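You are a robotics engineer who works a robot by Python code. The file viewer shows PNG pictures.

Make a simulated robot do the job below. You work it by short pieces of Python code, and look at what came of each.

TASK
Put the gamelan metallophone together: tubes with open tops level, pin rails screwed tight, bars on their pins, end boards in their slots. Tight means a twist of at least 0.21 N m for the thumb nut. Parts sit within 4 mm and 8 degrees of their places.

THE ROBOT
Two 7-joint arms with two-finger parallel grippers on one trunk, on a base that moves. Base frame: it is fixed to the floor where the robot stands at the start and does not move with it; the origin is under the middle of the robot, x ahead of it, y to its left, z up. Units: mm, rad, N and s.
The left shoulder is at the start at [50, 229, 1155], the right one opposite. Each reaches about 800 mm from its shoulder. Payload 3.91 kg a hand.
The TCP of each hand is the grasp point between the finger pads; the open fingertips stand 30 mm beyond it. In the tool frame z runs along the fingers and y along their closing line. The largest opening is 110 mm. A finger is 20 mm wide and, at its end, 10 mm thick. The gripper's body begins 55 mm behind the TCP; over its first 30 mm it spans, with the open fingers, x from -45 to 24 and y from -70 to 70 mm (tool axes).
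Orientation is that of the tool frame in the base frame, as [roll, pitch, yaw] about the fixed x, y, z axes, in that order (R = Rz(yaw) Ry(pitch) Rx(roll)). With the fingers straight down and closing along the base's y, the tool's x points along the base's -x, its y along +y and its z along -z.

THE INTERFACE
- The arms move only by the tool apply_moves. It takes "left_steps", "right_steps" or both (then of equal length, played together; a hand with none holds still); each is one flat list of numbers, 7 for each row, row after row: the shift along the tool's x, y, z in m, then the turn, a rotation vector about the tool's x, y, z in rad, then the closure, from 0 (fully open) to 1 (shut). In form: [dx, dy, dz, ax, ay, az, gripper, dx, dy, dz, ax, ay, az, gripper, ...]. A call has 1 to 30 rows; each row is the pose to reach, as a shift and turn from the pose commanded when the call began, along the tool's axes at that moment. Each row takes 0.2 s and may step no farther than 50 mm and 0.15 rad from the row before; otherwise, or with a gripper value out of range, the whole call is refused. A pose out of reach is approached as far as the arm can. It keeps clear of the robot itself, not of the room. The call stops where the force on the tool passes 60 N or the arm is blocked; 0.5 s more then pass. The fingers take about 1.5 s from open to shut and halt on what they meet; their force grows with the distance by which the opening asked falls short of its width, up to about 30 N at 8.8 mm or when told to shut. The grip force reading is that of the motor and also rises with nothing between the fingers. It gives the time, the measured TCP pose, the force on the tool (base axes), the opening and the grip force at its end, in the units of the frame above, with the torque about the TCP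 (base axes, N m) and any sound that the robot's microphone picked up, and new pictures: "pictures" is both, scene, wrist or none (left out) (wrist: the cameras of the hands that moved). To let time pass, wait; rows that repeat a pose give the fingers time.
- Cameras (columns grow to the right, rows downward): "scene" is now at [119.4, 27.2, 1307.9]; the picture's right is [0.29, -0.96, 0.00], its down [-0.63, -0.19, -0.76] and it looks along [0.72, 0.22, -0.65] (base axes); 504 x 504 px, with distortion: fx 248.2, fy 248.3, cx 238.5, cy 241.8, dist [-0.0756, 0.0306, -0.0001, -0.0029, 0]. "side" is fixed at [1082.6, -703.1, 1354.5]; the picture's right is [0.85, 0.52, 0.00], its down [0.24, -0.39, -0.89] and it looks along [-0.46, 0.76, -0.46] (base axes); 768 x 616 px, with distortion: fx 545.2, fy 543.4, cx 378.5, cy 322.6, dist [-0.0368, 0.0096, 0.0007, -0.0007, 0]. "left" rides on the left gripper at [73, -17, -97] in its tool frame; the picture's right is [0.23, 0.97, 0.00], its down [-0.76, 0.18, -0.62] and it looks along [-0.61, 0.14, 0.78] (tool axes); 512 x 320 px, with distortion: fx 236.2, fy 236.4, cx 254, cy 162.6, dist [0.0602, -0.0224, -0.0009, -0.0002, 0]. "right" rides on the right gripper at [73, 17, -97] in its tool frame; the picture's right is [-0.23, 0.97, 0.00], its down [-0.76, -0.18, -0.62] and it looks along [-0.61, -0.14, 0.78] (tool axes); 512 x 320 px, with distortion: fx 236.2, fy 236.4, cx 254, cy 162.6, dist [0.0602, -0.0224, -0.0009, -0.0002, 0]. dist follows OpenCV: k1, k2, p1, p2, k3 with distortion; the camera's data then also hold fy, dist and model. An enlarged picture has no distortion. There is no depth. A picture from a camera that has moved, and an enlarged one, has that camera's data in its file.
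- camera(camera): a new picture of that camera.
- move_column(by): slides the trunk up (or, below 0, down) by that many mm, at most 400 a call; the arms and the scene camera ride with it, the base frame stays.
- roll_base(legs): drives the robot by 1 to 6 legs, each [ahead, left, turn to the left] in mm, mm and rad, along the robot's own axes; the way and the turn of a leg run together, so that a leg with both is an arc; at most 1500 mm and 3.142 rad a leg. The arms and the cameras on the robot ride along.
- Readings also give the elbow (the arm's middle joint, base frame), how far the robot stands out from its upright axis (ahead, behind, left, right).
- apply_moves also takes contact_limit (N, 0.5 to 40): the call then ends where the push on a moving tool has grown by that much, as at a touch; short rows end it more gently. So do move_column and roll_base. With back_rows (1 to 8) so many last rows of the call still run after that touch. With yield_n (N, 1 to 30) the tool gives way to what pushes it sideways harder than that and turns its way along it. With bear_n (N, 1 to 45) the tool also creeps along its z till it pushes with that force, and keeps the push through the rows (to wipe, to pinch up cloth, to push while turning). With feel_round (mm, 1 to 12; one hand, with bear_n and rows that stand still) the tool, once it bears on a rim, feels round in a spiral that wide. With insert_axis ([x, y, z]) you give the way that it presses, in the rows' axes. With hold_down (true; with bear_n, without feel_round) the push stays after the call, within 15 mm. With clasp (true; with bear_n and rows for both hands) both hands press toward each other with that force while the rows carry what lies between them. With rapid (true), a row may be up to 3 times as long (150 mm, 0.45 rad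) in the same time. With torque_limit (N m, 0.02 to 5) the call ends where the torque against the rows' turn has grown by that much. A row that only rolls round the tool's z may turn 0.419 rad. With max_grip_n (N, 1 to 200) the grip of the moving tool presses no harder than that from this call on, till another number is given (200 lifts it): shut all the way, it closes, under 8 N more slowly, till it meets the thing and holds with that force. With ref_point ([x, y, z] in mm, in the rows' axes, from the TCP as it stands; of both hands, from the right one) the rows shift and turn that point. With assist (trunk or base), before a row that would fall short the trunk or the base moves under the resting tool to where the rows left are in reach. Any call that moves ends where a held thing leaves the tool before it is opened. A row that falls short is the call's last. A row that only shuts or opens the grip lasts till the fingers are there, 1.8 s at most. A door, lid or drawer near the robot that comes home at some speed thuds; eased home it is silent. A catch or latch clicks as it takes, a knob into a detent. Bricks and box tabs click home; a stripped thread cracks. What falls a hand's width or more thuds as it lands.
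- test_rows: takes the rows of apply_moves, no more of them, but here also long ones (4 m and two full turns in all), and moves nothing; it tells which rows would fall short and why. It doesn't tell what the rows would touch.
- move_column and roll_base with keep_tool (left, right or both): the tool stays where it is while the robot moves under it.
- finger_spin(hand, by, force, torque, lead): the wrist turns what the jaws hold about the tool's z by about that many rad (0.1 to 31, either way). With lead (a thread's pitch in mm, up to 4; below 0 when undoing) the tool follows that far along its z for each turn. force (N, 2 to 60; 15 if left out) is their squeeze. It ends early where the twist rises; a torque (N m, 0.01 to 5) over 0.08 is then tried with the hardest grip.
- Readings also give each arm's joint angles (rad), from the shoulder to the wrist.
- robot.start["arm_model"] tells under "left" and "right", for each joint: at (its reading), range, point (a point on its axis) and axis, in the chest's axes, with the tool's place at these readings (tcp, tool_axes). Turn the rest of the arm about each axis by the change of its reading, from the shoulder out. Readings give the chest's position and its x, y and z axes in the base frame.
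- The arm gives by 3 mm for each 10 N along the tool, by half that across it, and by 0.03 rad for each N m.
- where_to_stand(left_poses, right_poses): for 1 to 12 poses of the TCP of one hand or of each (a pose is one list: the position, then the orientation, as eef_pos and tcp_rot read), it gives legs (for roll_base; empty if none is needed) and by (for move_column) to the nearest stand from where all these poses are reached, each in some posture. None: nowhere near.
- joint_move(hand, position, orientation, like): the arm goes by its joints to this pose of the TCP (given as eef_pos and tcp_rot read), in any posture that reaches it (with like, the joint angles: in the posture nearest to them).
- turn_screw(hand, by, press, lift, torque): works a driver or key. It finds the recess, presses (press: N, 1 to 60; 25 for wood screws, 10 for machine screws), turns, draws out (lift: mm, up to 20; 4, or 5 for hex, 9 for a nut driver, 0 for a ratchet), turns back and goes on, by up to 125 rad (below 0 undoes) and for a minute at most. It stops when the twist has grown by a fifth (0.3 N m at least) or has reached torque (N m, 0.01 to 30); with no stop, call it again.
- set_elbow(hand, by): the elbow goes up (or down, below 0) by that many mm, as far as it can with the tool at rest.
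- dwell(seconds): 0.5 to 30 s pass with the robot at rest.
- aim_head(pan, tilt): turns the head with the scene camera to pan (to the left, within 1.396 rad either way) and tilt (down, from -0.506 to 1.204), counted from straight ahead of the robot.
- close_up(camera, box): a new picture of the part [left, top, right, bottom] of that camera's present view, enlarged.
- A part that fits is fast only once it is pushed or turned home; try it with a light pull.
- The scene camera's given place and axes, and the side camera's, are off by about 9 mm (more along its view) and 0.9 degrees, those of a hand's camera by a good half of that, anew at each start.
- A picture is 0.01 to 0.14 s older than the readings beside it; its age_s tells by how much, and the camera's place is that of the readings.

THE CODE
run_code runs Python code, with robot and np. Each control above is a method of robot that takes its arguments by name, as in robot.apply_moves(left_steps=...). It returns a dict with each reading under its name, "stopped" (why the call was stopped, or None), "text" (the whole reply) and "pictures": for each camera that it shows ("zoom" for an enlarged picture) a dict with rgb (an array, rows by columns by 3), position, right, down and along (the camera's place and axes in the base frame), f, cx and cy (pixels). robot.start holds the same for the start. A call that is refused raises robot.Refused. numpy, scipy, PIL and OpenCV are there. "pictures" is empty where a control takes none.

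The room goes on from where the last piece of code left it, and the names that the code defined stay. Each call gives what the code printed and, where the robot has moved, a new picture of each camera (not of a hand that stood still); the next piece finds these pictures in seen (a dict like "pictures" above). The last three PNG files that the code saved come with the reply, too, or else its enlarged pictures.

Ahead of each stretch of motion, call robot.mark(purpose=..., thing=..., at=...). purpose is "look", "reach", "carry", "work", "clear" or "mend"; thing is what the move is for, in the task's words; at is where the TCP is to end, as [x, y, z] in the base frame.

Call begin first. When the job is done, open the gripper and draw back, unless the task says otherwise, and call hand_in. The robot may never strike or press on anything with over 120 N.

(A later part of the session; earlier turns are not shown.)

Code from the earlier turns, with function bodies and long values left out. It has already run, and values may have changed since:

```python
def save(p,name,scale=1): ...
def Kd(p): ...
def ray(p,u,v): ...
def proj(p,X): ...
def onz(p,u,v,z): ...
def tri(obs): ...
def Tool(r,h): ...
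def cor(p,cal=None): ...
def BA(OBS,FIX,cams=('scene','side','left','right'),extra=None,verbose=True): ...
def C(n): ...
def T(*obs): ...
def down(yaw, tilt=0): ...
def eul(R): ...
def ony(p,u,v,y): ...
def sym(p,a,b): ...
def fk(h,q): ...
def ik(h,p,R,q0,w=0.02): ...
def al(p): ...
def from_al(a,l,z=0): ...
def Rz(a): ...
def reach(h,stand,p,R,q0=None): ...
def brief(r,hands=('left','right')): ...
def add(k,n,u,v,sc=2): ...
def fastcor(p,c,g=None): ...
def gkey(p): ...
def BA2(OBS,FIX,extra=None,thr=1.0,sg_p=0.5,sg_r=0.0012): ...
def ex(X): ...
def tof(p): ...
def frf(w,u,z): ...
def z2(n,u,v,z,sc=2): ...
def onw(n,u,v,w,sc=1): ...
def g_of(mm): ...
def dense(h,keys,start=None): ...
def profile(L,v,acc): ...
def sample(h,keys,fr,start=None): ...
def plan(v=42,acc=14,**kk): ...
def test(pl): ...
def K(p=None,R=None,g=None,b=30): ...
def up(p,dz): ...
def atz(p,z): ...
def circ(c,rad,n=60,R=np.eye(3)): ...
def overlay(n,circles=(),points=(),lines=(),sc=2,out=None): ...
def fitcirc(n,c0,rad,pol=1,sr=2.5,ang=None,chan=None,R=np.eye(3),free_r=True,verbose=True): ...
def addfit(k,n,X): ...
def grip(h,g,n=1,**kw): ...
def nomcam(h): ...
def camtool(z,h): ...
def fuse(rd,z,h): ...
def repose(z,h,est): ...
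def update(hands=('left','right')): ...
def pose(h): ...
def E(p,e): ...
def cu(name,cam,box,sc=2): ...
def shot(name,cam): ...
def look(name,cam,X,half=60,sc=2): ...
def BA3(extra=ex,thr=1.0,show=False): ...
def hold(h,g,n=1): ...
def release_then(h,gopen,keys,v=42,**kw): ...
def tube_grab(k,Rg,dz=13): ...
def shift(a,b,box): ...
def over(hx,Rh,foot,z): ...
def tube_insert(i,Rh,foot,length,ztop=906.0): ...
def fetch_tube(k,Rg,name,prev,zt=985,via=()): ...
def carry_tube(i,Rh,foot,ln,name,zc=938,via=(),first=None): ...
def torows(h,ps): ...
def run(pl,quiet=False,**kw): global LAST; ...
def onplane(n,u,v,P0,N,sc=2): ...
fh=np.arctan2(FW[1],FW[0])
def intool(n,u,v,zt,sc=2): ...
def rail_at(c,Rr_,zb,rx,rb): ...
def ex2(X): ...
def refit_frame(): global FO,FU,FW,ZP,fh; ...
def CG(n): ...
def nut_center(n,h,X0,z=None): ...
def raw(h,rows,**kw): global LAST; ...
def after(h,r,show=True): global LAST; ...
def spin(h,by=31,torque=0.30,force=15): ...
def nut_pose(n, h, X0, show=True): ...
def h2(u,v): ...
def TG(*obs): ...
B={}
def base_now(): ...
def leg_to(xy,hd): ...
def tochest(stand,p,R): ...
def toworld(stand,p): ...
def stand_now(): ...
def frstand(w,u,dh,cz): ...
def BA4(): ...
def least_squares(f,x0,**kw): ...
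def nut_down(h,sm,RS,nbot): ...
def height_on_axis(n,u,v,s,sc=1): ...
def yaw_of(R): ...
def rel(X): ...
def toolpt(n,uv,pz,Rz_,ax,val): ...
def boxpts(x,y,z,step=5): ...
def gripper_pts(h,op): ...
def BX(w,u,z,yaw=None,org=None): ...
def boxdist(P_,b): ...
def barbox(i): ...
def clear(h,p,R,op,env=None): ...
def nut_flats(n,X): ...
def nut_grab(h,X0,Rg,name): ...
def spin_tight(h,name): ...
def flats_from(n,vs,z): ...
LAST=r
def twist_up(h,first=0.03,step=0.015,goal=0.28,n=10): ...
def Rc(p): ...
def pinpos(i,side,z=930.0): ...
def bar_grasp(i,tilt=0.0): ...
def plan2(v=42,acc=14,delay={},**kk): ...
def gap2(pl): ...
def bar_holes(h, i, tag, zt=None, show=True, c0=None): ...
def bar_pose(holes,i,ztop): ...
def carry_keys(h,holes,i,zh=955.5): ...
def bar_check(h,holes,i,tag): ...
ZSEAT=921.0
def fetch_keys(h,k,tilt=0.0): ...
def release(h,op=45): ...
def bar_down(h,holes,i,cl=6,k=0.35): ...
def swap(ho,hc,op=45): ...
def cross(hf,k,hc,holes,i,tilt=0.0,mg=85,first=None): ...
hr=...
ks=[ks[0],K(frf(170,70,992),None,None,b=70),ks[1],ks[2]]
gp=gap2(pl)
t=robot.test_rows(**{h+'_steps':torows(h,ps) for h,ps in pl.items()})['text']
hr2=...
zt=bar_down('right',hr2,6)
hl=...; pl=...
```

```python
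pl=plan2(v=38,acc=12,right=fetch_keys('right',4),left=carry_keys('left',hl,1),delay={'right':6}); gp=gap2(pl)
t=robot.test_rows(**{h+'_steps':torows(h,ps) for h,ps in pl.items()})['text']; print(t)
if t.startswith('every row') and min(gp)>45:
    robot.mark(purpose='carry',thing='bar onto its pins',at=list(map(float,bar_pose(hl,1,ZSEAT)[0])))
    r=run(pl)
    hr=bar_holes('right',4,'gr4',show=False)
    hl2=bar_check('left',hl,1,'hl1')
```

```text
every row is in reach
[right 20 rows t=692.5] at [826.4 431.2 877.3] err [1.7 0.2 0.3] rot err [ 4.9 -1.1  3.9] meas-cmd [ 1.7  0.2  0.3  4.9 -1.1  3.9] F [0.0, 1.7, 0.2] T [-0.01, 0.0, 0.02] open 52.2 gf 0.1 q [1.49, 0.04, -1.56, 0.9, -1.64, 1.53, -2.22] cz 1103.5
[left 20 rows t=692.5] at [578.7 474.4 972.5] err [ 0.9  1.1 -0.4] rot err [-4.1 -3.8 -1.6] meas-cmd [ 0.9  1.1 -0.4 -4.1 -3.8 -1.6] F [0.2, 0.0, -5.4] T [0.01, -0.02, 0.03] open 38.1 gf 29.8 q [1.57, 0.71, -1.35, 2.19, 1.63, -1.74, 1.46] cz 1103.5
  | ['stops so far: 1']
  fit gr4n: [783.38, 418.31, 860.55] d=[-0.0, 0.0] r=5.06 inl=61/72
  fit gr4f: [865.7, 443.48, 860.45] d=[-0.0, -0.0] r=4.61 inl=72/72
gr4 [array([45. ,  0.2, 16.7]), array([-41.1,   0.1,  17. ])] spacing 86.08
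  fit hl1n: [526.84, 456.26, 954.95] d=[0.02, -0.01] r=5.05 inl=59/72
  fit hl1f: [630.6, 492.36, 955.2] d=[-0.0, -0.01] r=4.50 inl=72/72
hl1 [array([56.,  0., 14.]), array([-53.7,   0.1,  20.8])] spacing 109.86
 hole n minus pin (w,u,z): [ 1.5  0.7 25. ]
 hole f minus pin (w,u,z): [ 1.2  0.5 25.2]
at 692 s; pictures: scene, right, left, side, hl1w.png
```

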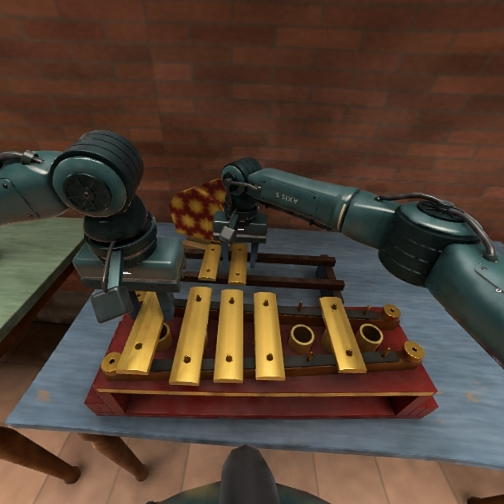

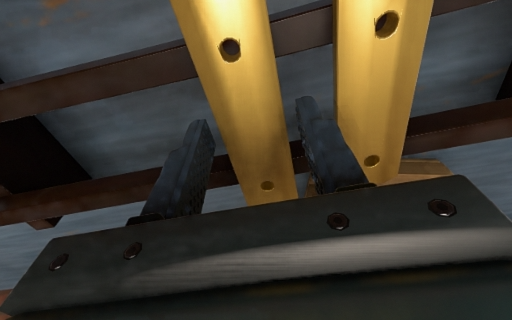

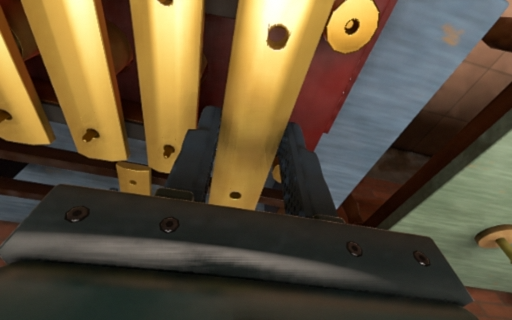

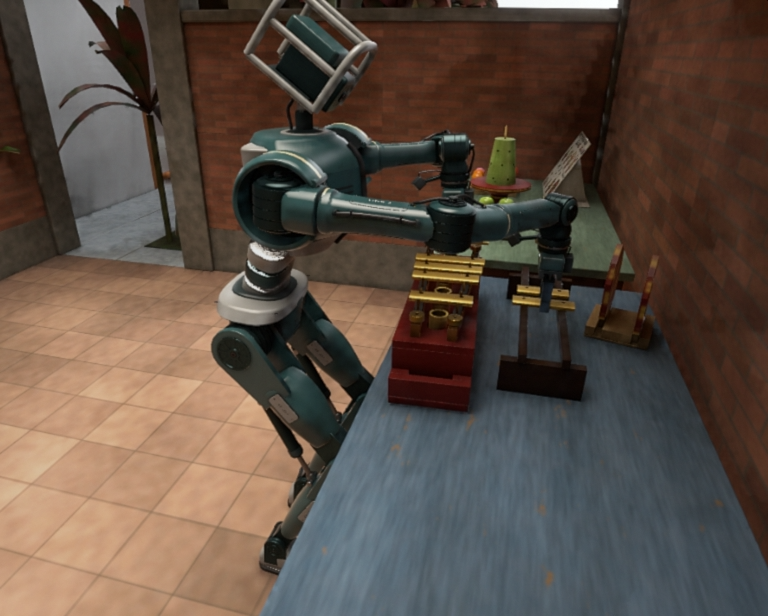

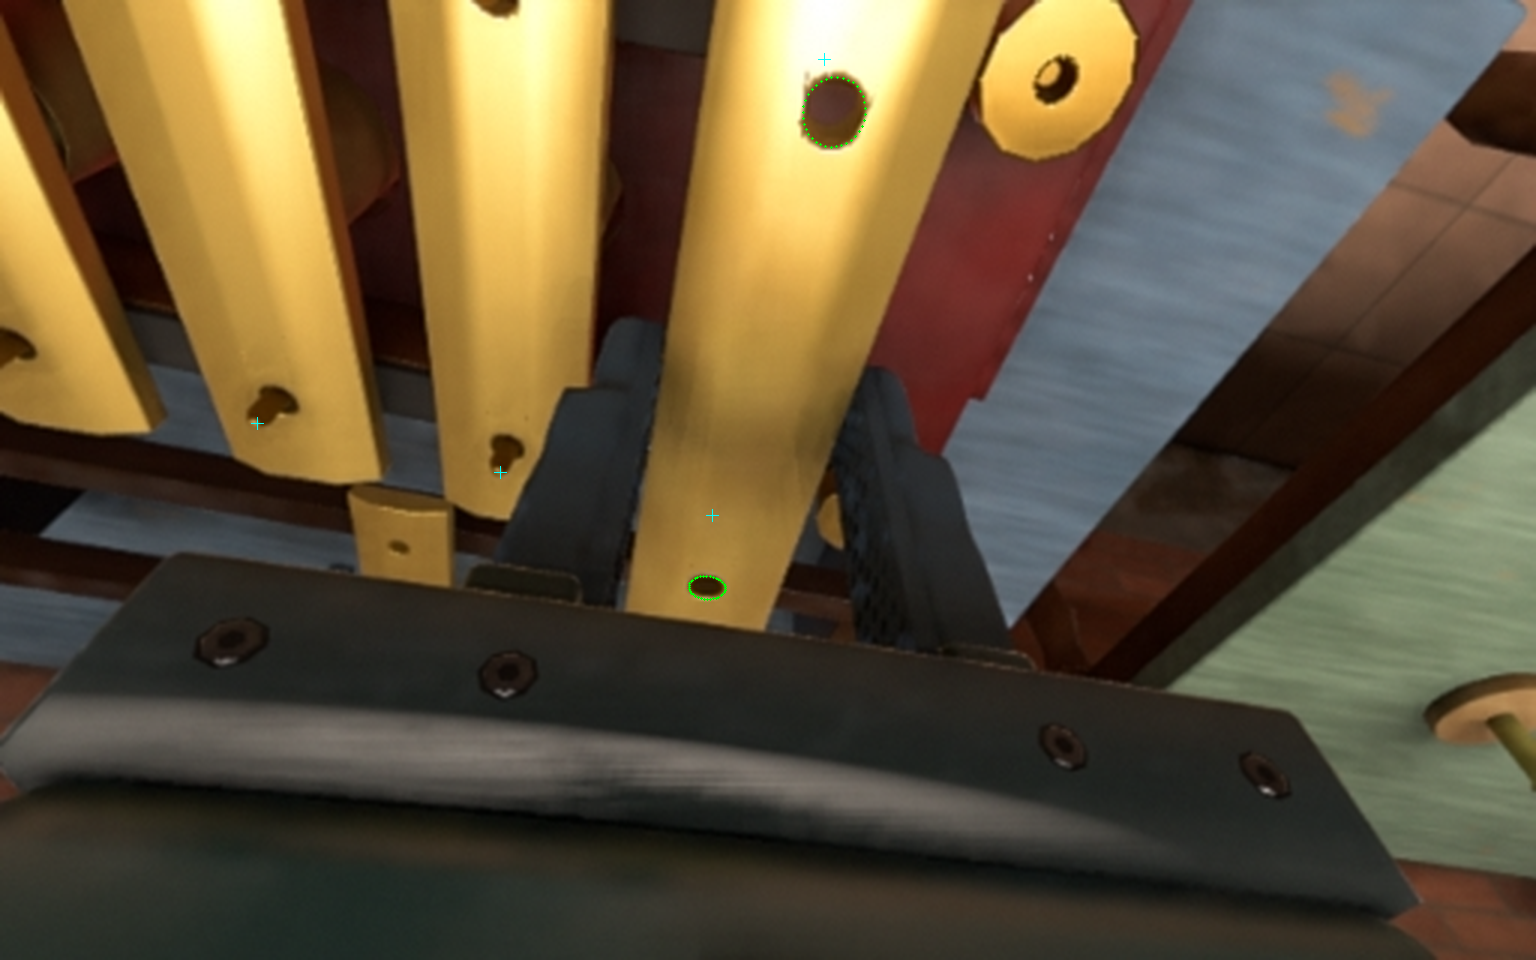

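```python
zt=bar_down('left',hl2,1,k=0.2)
if zt<923:
    swap('left','right',46)
    hr=bar_holes('right',4,'gr4',show=False)
    print(B)
    shot('sd','side'); cu('sd1','side',[570,230,690,360],sc=2)
```

```text
[left 15 rows t=695.9] at [577.2 473.5 937.9] err [-0.8 -0.   3.5] rot err [ 6.2  0.3 -1. ] meas-cmd [-0.1  0.8  0.   3.2 -2.5 -2.2] F [0.4, -0.1, -6.3] T [0.01, -0.03, -0.04] open 38.1 gf 29.6 q [1.5, 0.71, -1.41, 2.21, 1.54, -1.7, 1.47] cz 1103.5
  | ['stops so far: 1', "stopped in row 15 (left hand): the force on the tool changed by as much as was asked; the commanded pose now lies on the row's line, as far along as the tool got"]
 hole n minus pin (w,u), top z: [ -0.2   0.5 920.4]
 hole f minus pin (w,u), top z: [ -0.6   0.4 920.6]
[left 3 rows t=697.0] at [578.1 472.  938.7] err [ 0.9 -1.5  0.7] rot err [-1.5  1.7 -0.2] meas-cmd [ 0.8 -0.9  0.7  0.9 -0.2 -1.9] F [0.1, 0.6, 0.3] T [0.0, 0.02, 0.03] open 45.9 gf 0.1 q [1.5, 0.71, -1.41, 2.21, 1.54, -1.7, 1.47] cz 1103.6
[right 3 rows t=697.0] at [826.1 431.1 877.6] err [ 0.1 -0.1  0.4] rot err [ 0.3 -0.1 -0.1] meas-cmd [ 1.   0.   0.5  4.3 -0.9  2.9] F [-0.7, 0.6, -0.1] T [0.0, -0.01, 0.0] open 37.8 gf 29.7 q [1.49, 0.04, -1.56, 0.9, -1.64, 1.53, -2.22] cz 1103.6
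  | ['stops so far: 1']
  fit gr4n: [783.53, 418.04, 860.55] d=[-0.01, 0.0] r=5.07 inl=60/72
  fit gr4f: [865.89, 443.24, 860.45] d=[-0.01, 0.0] r=4.61 inl=72/72
gr4 [array([44.6, -0.1, 16.9]), array([-41.5,  -0.2,  17.2])] spacing 86.13
{'1apex_f': (array([933.4, 596.3, 966.5]), [0.5597920108686598, 0.8911558166907666, 0.41700607347707364, 0.5427276453923403]), '1apex_b': (array([946.2, 597.6, 966.7]), [0.4345088336147152, 0.19134865622439612, 0.28622899428434595]), '1Rsh_f': (array([936.3, 536.2, 938.9]), [1.8585079062406094, 2.0535463969355274, 0.557616796105446]), '1Redge_f': (array([934.8, 509.2, 900.4]), [1.0142907560395604, 4.286536009215233, 5.1469677891747905]), '1Rbot_f': (array([935.9, 522.6, 806.9]), [1.1655470319465333, 1.5890050076567497, 0.9621053470700168, 0.808960403339794]), '1Rbot_b': (array([948.1, 522.1, 807.3]), [1.231674341437823, 1.517294902723743, 0.5662023604229577]), '1Ledge_f': (array([930.3, 683.2, 896.7]), [0.6927524086797744, 0.7971873026979438, 0.40742237993768304]), '1Lbot_f': (array([930.6, 670.7, 806.3]), [0.23099401072387513, 0.4734633442174415, 0.25090351059387084]), '2apex_f': (array([1014.4,  559.6,  966.3]), [0.6098124218332432, 0.5774522154326329, 0.3054410568445174]), '2apex_b': (array([1027.5,  559.5,  966.6]), [0.373309112175127, 0.013557076645473912, 0.366966648088054]), '2Rbot_f': (array([1017.5,  484.7,  806.5]), [0.5035957685633885, 0.4993932320112311, 0.5899001103115804]), '2Redge_f': (array([1016. ,  472.6,  901. ]), [2.5056853177356264, 2.505685317735591]), 'tenL': (array([935.5, 640. , 791.9]), [6.282140539659997, 6.282140539660094]), 'tenR': (array([934.6, 549.9, 799.3]), [4.242001963342834, 4.242001963342805]), '1Lsh_f': (array([930.6, 656.3, 937.8]), [0.6085669769594396, 2.1092839402095582, 2.1383137369118645])}
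at 697 s; pictures: scene, right, left, side, sd1.png
```

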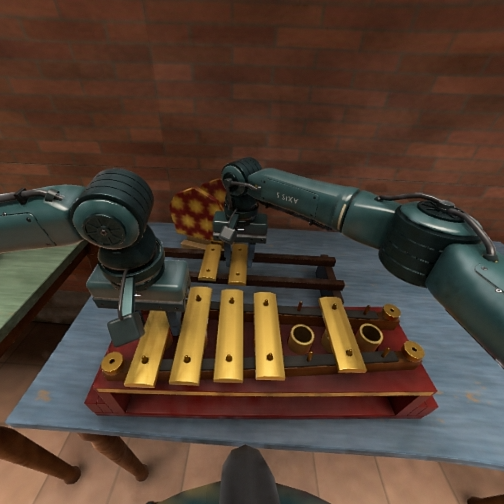

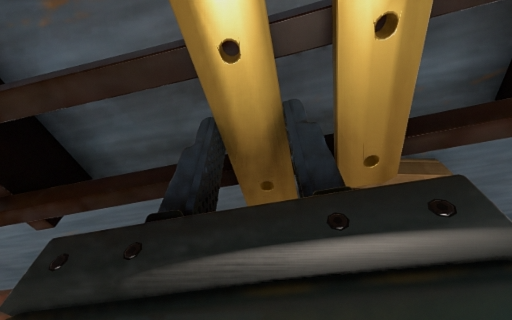

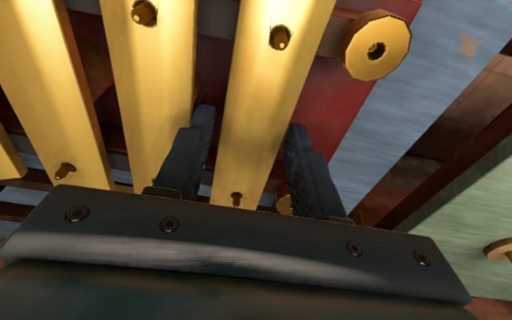

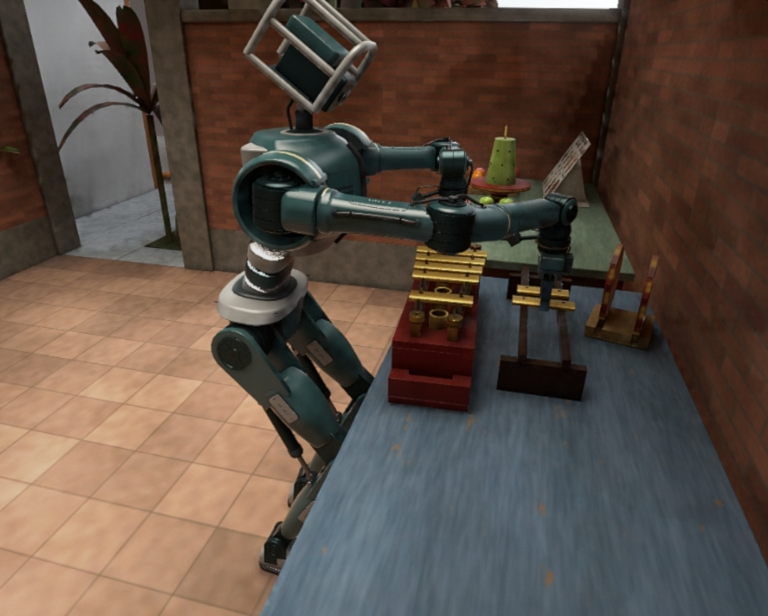

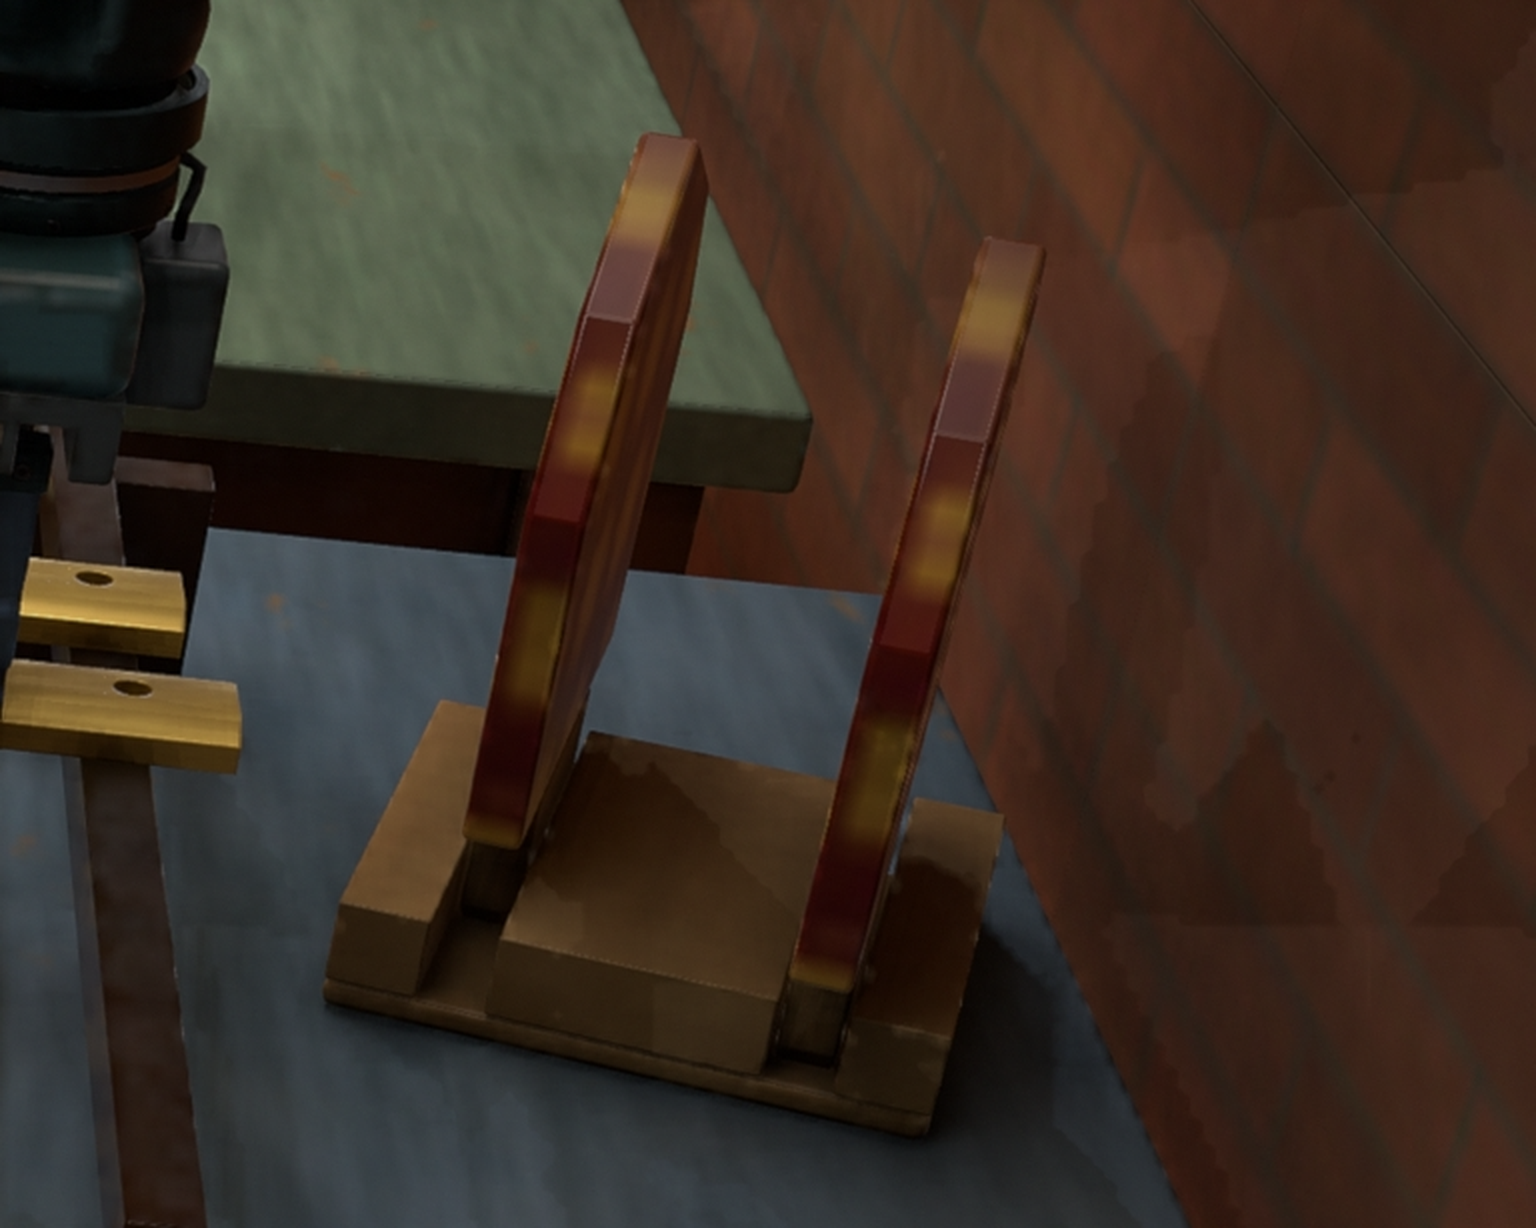

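```python
p,R=pose('left'); Rp=down(fh)
pl=plan2(v=38,acc=12,left=[K(atz(p,995),R,None,b=30),K(frf(-15,285,1005),Rp,g_of(40))],right=carry_keys('right',hr,5)); gp=gap2(pl); print(gp)
t=robot.test_rows(**{h+'_steps':torows(h,ps) for h,ps in pl.items()})['text']; print(t)
if t.startswith('every row') and min(gp)>45:
    robot.mark(purpose='carry',thing='bar onto its pins',at=list(map(float,bar_pose(hr,5,ZSEAT)[0])))
    r=run(pl)
    hr2=bar_check('right',hr,5,'hr5')
    look('slL','left',np.array([frf(w,u,819.4) for w in(-75,75) for u in(245,280)]),half=40,sc=3);
```

```text
[88, 88, 115, 132, 151, 174, 192, 196, 207, 218, 224, 224]
every row is in reach
[left 12 rows t=699.8] at [ 522.4  577.7 1003.8] err [-0.4 -0.4 -1.2] rot err [-4.8  0.2 -2.7] meas-cmd [-0.2 -0.7 -1.  -4.5  0.2 -3.2] F [1.0, 0.1, 0.3] T [-0.02, 0.0, 0.0] open 40.4 gf 0.1 q [1.57, 1.1, -1.22, 2.25, 1.8, -1.84, 1.17] cz 1103.6
[right 12 rows t=699.8] at [655.7 260.3 970.9] err [ 1.  -2.8 -1.7] rot err [ 8.3 -3.3 -1.9] meas-cmd [ 1.  -2.8 -1.6  8.4 -3.3 -1.8] F [0.6, -0.1, -3.5] T [0.0, -0.02, 0.0] open 37.8 gf 29.9 q [1.61, 0.65, -1.4, 2.14, -1.45, 1.71, -1.62] cz 1103.6
  | ['stops so far: 1']
  fit hr5n: [613.82, 245.92, 953.59] d=[0.09, 0.02] r=4.99 inl=56/72
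  fit hr5f: [695.12, 273.79, 954.09] d=[0.01, -0.01] r=4.56 inl=72/72
hr5 [array([44.5, -0.1, 16.9]), array([-41.5,  -0.3,  17.2])] spacing 85.95
 hole n minus pin (w,u,z): [ 0.2 -2.8 23.6]
 hole f minus pin (w,u,z): [ 0.  -3.  24.1]
at 700 s; pictures: scene, right, left, side, hr5w.png, slL.png
```

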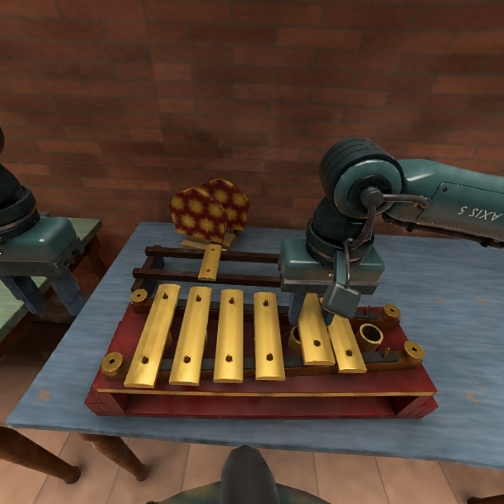

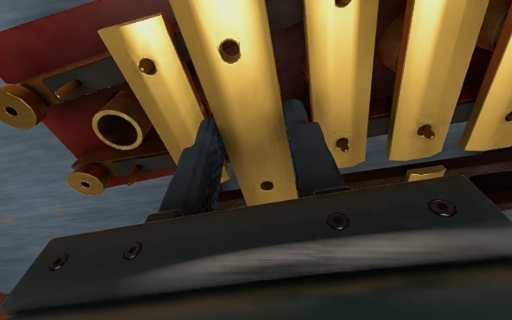

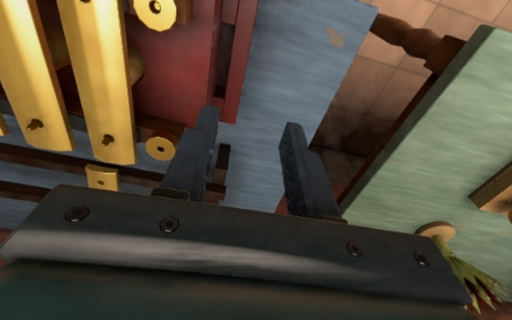

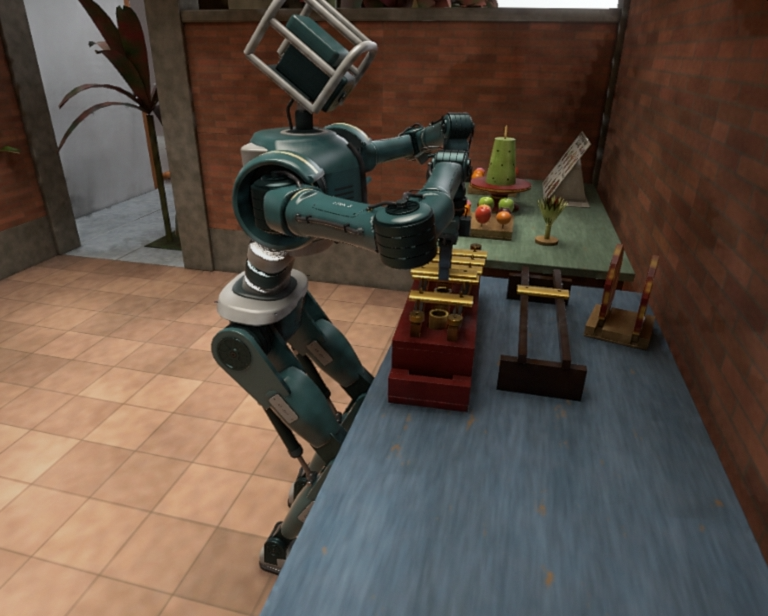

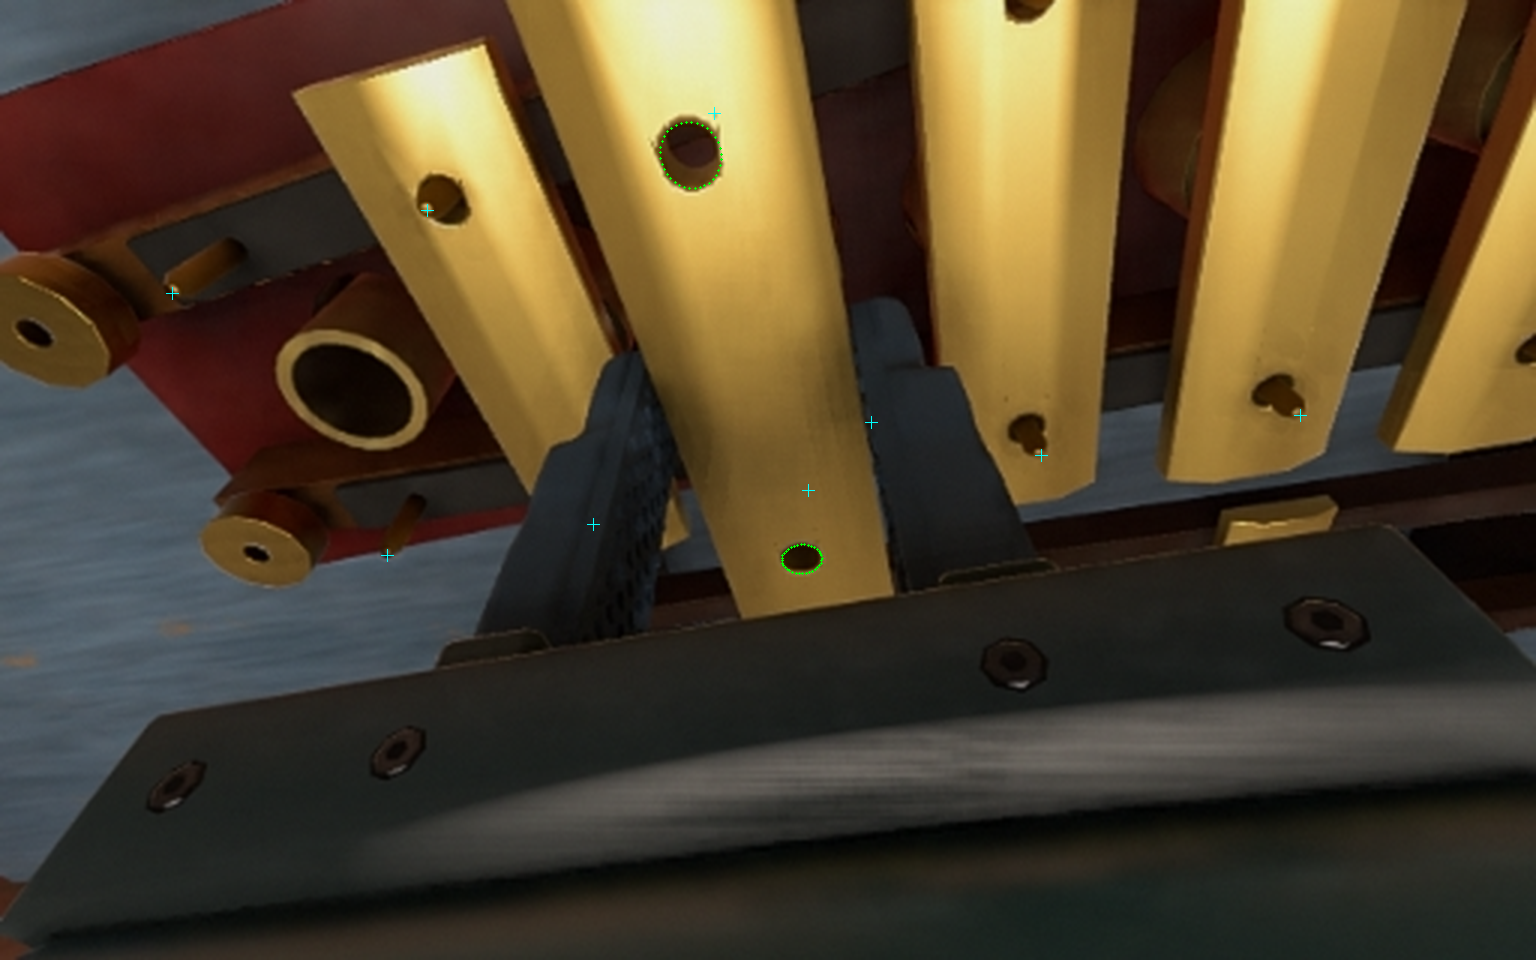

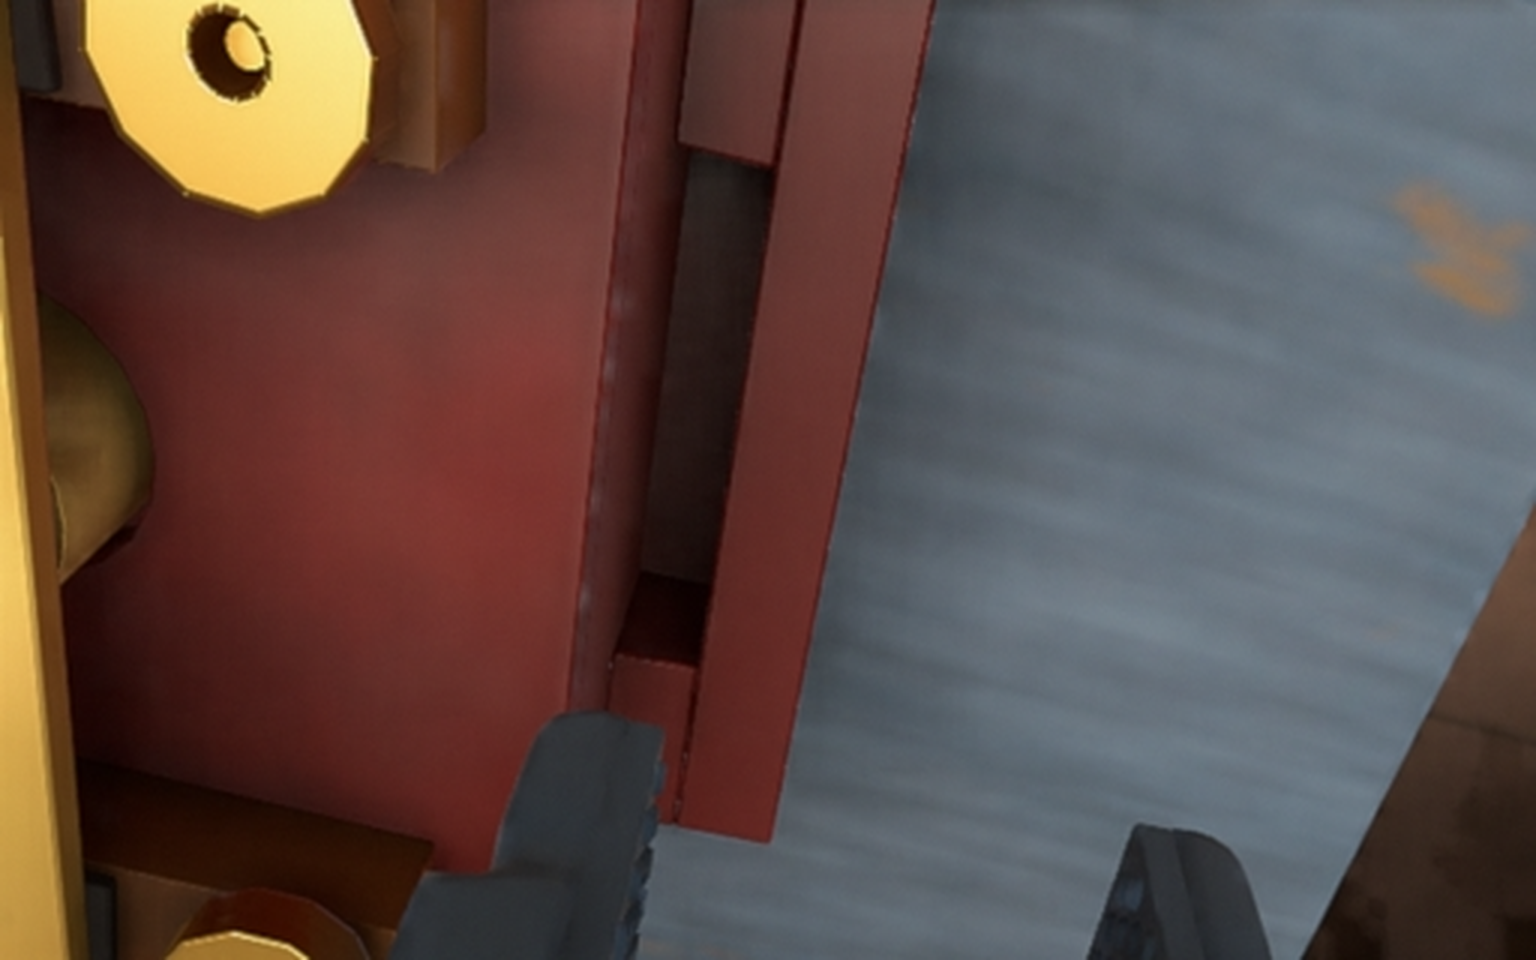

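```python
for u,v in[(682,144),(773,166),(616,655),(695,665),(773,841),(679,823),(935,2)]: print((u,v),tof(z2('slL',u,v,819.4,sc=3)))
for u,v in[(637,2),(568,705)]: print('plate edge',tof(z2('slL',u,v,879.4,sc=3)))
print('nut',tof(z2('slL',229,52,921.6,sc=3)))
zt=bar_down('right',hr2,5,k=0.1)
```

```text
(682, 144) [-42.2 246.5 819.4]
(773, 166) [-42.4 260.4 819.4]
(616, 655) [ 40.9 245.8 819.4]
(695, 665) [ 39.7 260.1 819.4]
(773, 841) [ 72.5 280.2 819.4]
(679, 823) [ 72.6 261.6 819.4]
(935, 2) [-68.  279.6 819.4]
plate edge [-65.6 244.5 879.4]
plate edge [ 22.2 244.9 879.4]
nut [-58.2 212.3 921.6]
[right 15 rows t=703.6] at [654.9 265.3 937.2] err [0.1 2.5 3.1] rot err [-2.3  3.3  5.2] meas-cmd [ 0.9  0.4 -0.   3.9  0.8  3.8] F [-0.2, -0.9, -2.5] T [0.04, -0.01, -0.01] open 37.8 gf 30.3 q [1.54, 0.64, -1.46, 2.14, -1.54, 1.67, -1.63] cz 1103.5
  | ['stops so far: 1', "stopped in row 15 (right hand): the force on the tool changed by as much as was asked; the commanded pose now lies on the row's line, as far along as the tool got"]
 hole n minus pin (w,u), top z: [  1.    1.7 920.3]
 hole f minus pin (w,u), top z: [  0.8   2.2 920. ]
at 704 s; pictures: scene, right, side
```

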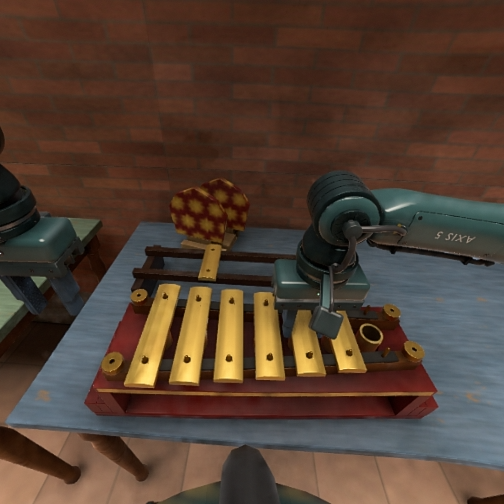

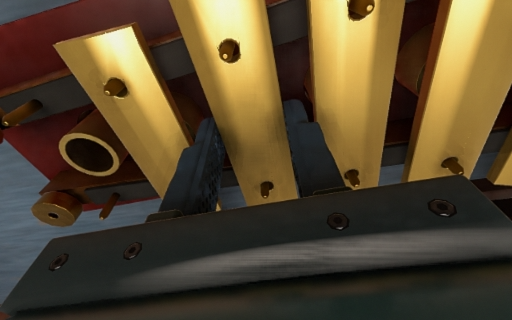

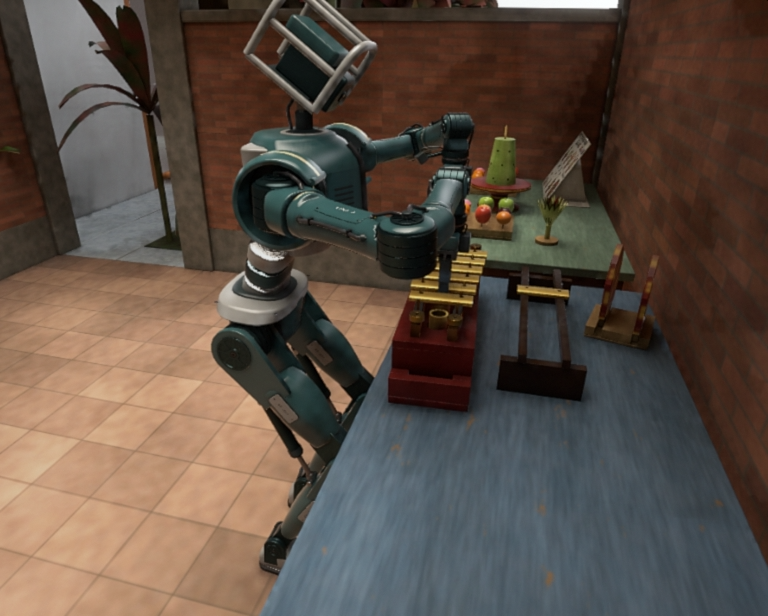

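```python
release('right',43.5)
pl=plan2(v=38,acc=12,right=fetch_keys('right',3,0.12)); gp=gap2(pl); print(gp)
t=robot.test_rows(**{h+'_steps':torows(h,ps) for h,ps in pl.items()})['text']; print(t)
if t.startswith('every row') and min(gp)>45:
    robot.mark(purpose='reach',thing='bar',at=list(map(float,bar_grasp(3,0.12)[0])))
    r=run(pl)
    hr=bar_holes('right',3,'gr3',show=True)
```

```text
[right 1 rows t=704.1] at [655.  265.5 937.3] err [0.1 0.1 0.1] rot err [ 0.3 -0.1  0. ] meas-cmd [0.7 0.4 0.1 3.2 0.5 2.9] F [-0.2, -0.4, 0.5] T [-0.01, -0.02, 0.04] open 44.0 gf 0.0 q [1.54, 0.64, -1.46, 2.14, -1.54, 1.67, -1.63] cz 1103.6
  | ['stops so far: 1']
[222, 222, 209, 187, 170, 159, 143, 128, 122, 124, 126, 122, 121, 120]
every row is in reach
[right 14 rows t=707.4] at [802.5 493.9 875.4] err [-0.1  0.8 -1.4] rot err [2.2 3.6 2.6] meas-cmd [-0.1  0.8 -1.4  2.2  3.6  2.6] F [-0.6, -0.4, 0.9] T [-0.01, -0.01, 0.0] open 51.6 gf 0.0 q [1.49, -0.14, -1.57, 0.79, -1.73, 1.45, -2.15] cz 1103.6
  | ['stops so far: 1']
  fit gr3n: [769.55, 483.4, 860.61] d=[0.0, -0.0] r=4.73 inl=64/72
  fit gr3f: [840.24, 505.01, 860.59] d=[0.01, -0.02] r=4.63 inl=67/72
gr3 [array([36.1, -0.3, 10.6]), array([-37.3,  -0.6,  19.3])] spacing 73.92
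at 707 s; pictures: scene, right, side, gr3.png
```

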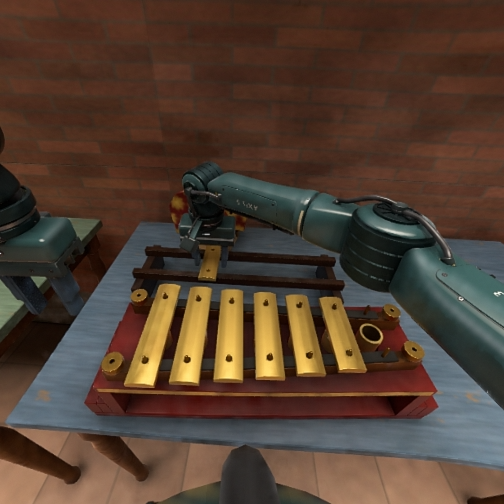

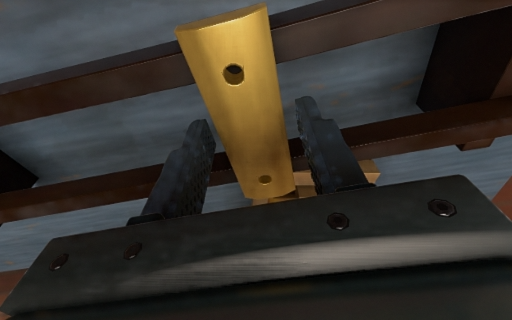

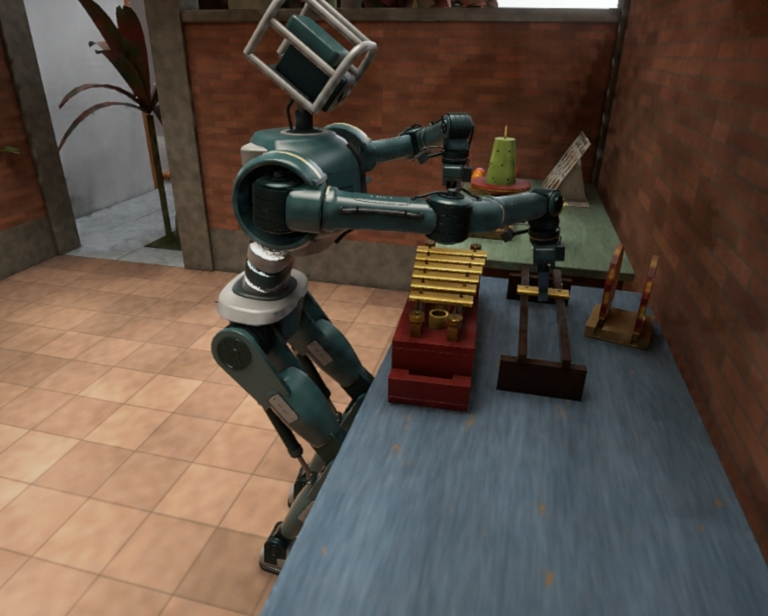

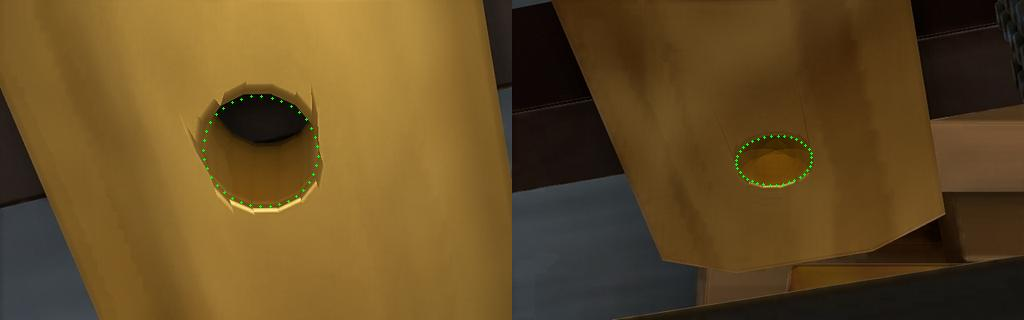

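```python
p,R=pose('right'); p=p+[0,0,1.3]
r=run({'right':[(p,R,g_of(46)),(p,R,1.0),(p,R,1.0),(p,R,1.0)]})
hr=bar_holes('right',3,'gr3',show=False)
pl=plan2(v=38,acc=12,right=carry_keys('right',hr,7))
t=robot.test_rows(**{h+'_steps':torows(h,ps) for h,ps in pl.items()})['text']; print(t)
if t.startswith('every row') and LAST['right_opening']>36:
    robot.mark(purpose='carry',thing='bar onto its pins',at=list(map(float,bar_pose(hr,7,ZSEAT)[0])))
    r=run(pl)
    hr2=bar_check('right',hr,7,'hr7')
```

```text
[right 4 rows t=708.9] at [804.  494.3 876.7] err [1.5 0.4 0. ] rot err [-0.7  0.5  0.5] meas-cmd [ 1.4  1.  -1.   1.   3.2  2.4] F [-0.4, -0.7, 0.1] T [-0.01, 0.02, 0.01] open 37.9 gf 29.6 q [1.5, -0.14, -1.57, 0.79, -1.73, 1.46, -2.15] cz 1103.5
  | ['stops so far: 1']
  fit gr3n: [770.95, 483.91, 860.61] d=[-0.0, -0.0] r=4.72 inl=64/72
  fit gr3f: [841.38, 505.63, 860.59] d=[0.0, 0.01] r=4.62 inl=67/72
gr3 [array([36.3, -0.1, 12. ]), array([-36.9,  -0.3,  20.5])] spacing 73.7
every row is in reach
[right 15 rows t=713.0] at [689.8 157.2 972.1] err [0.7 0.6 0.5] rot err [-0.8  2.8 -0.9] meas-cmd [ 0.7  0.6  0.5 -0.8  2.8 -0.9] F [0.2, 0.1, -3.1] T [0.01, -0.02, 0.0] open 37.9 gf 30.3 q [1.59, 1.06, -1.37, 2.31, -1.52, 1.69, -1.87] cz 1103.5
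  | ['stops so far: 1']
  fit hr7n: [656.67, 145.79, 956.09] d=[0.0, -0.0] r=5.01 inl=59/72
  fit hr7f: [726.72, 169.56, 955.88] d=[-0.01, -0.0] r=4.52 inl=72/72
hr7 [array([36.6, -0. , 11.9]), array([-36.8,  -0.3,  20.5])] spacing 73.97
 hole n minus pin (w,u,z): [ 0.7  0.5 26.1]
 hole f minus pin (w,u,z): [ 0.5  0.3 25.9]
at 713 s; pictures: scene, right, side, hr7w.png
```

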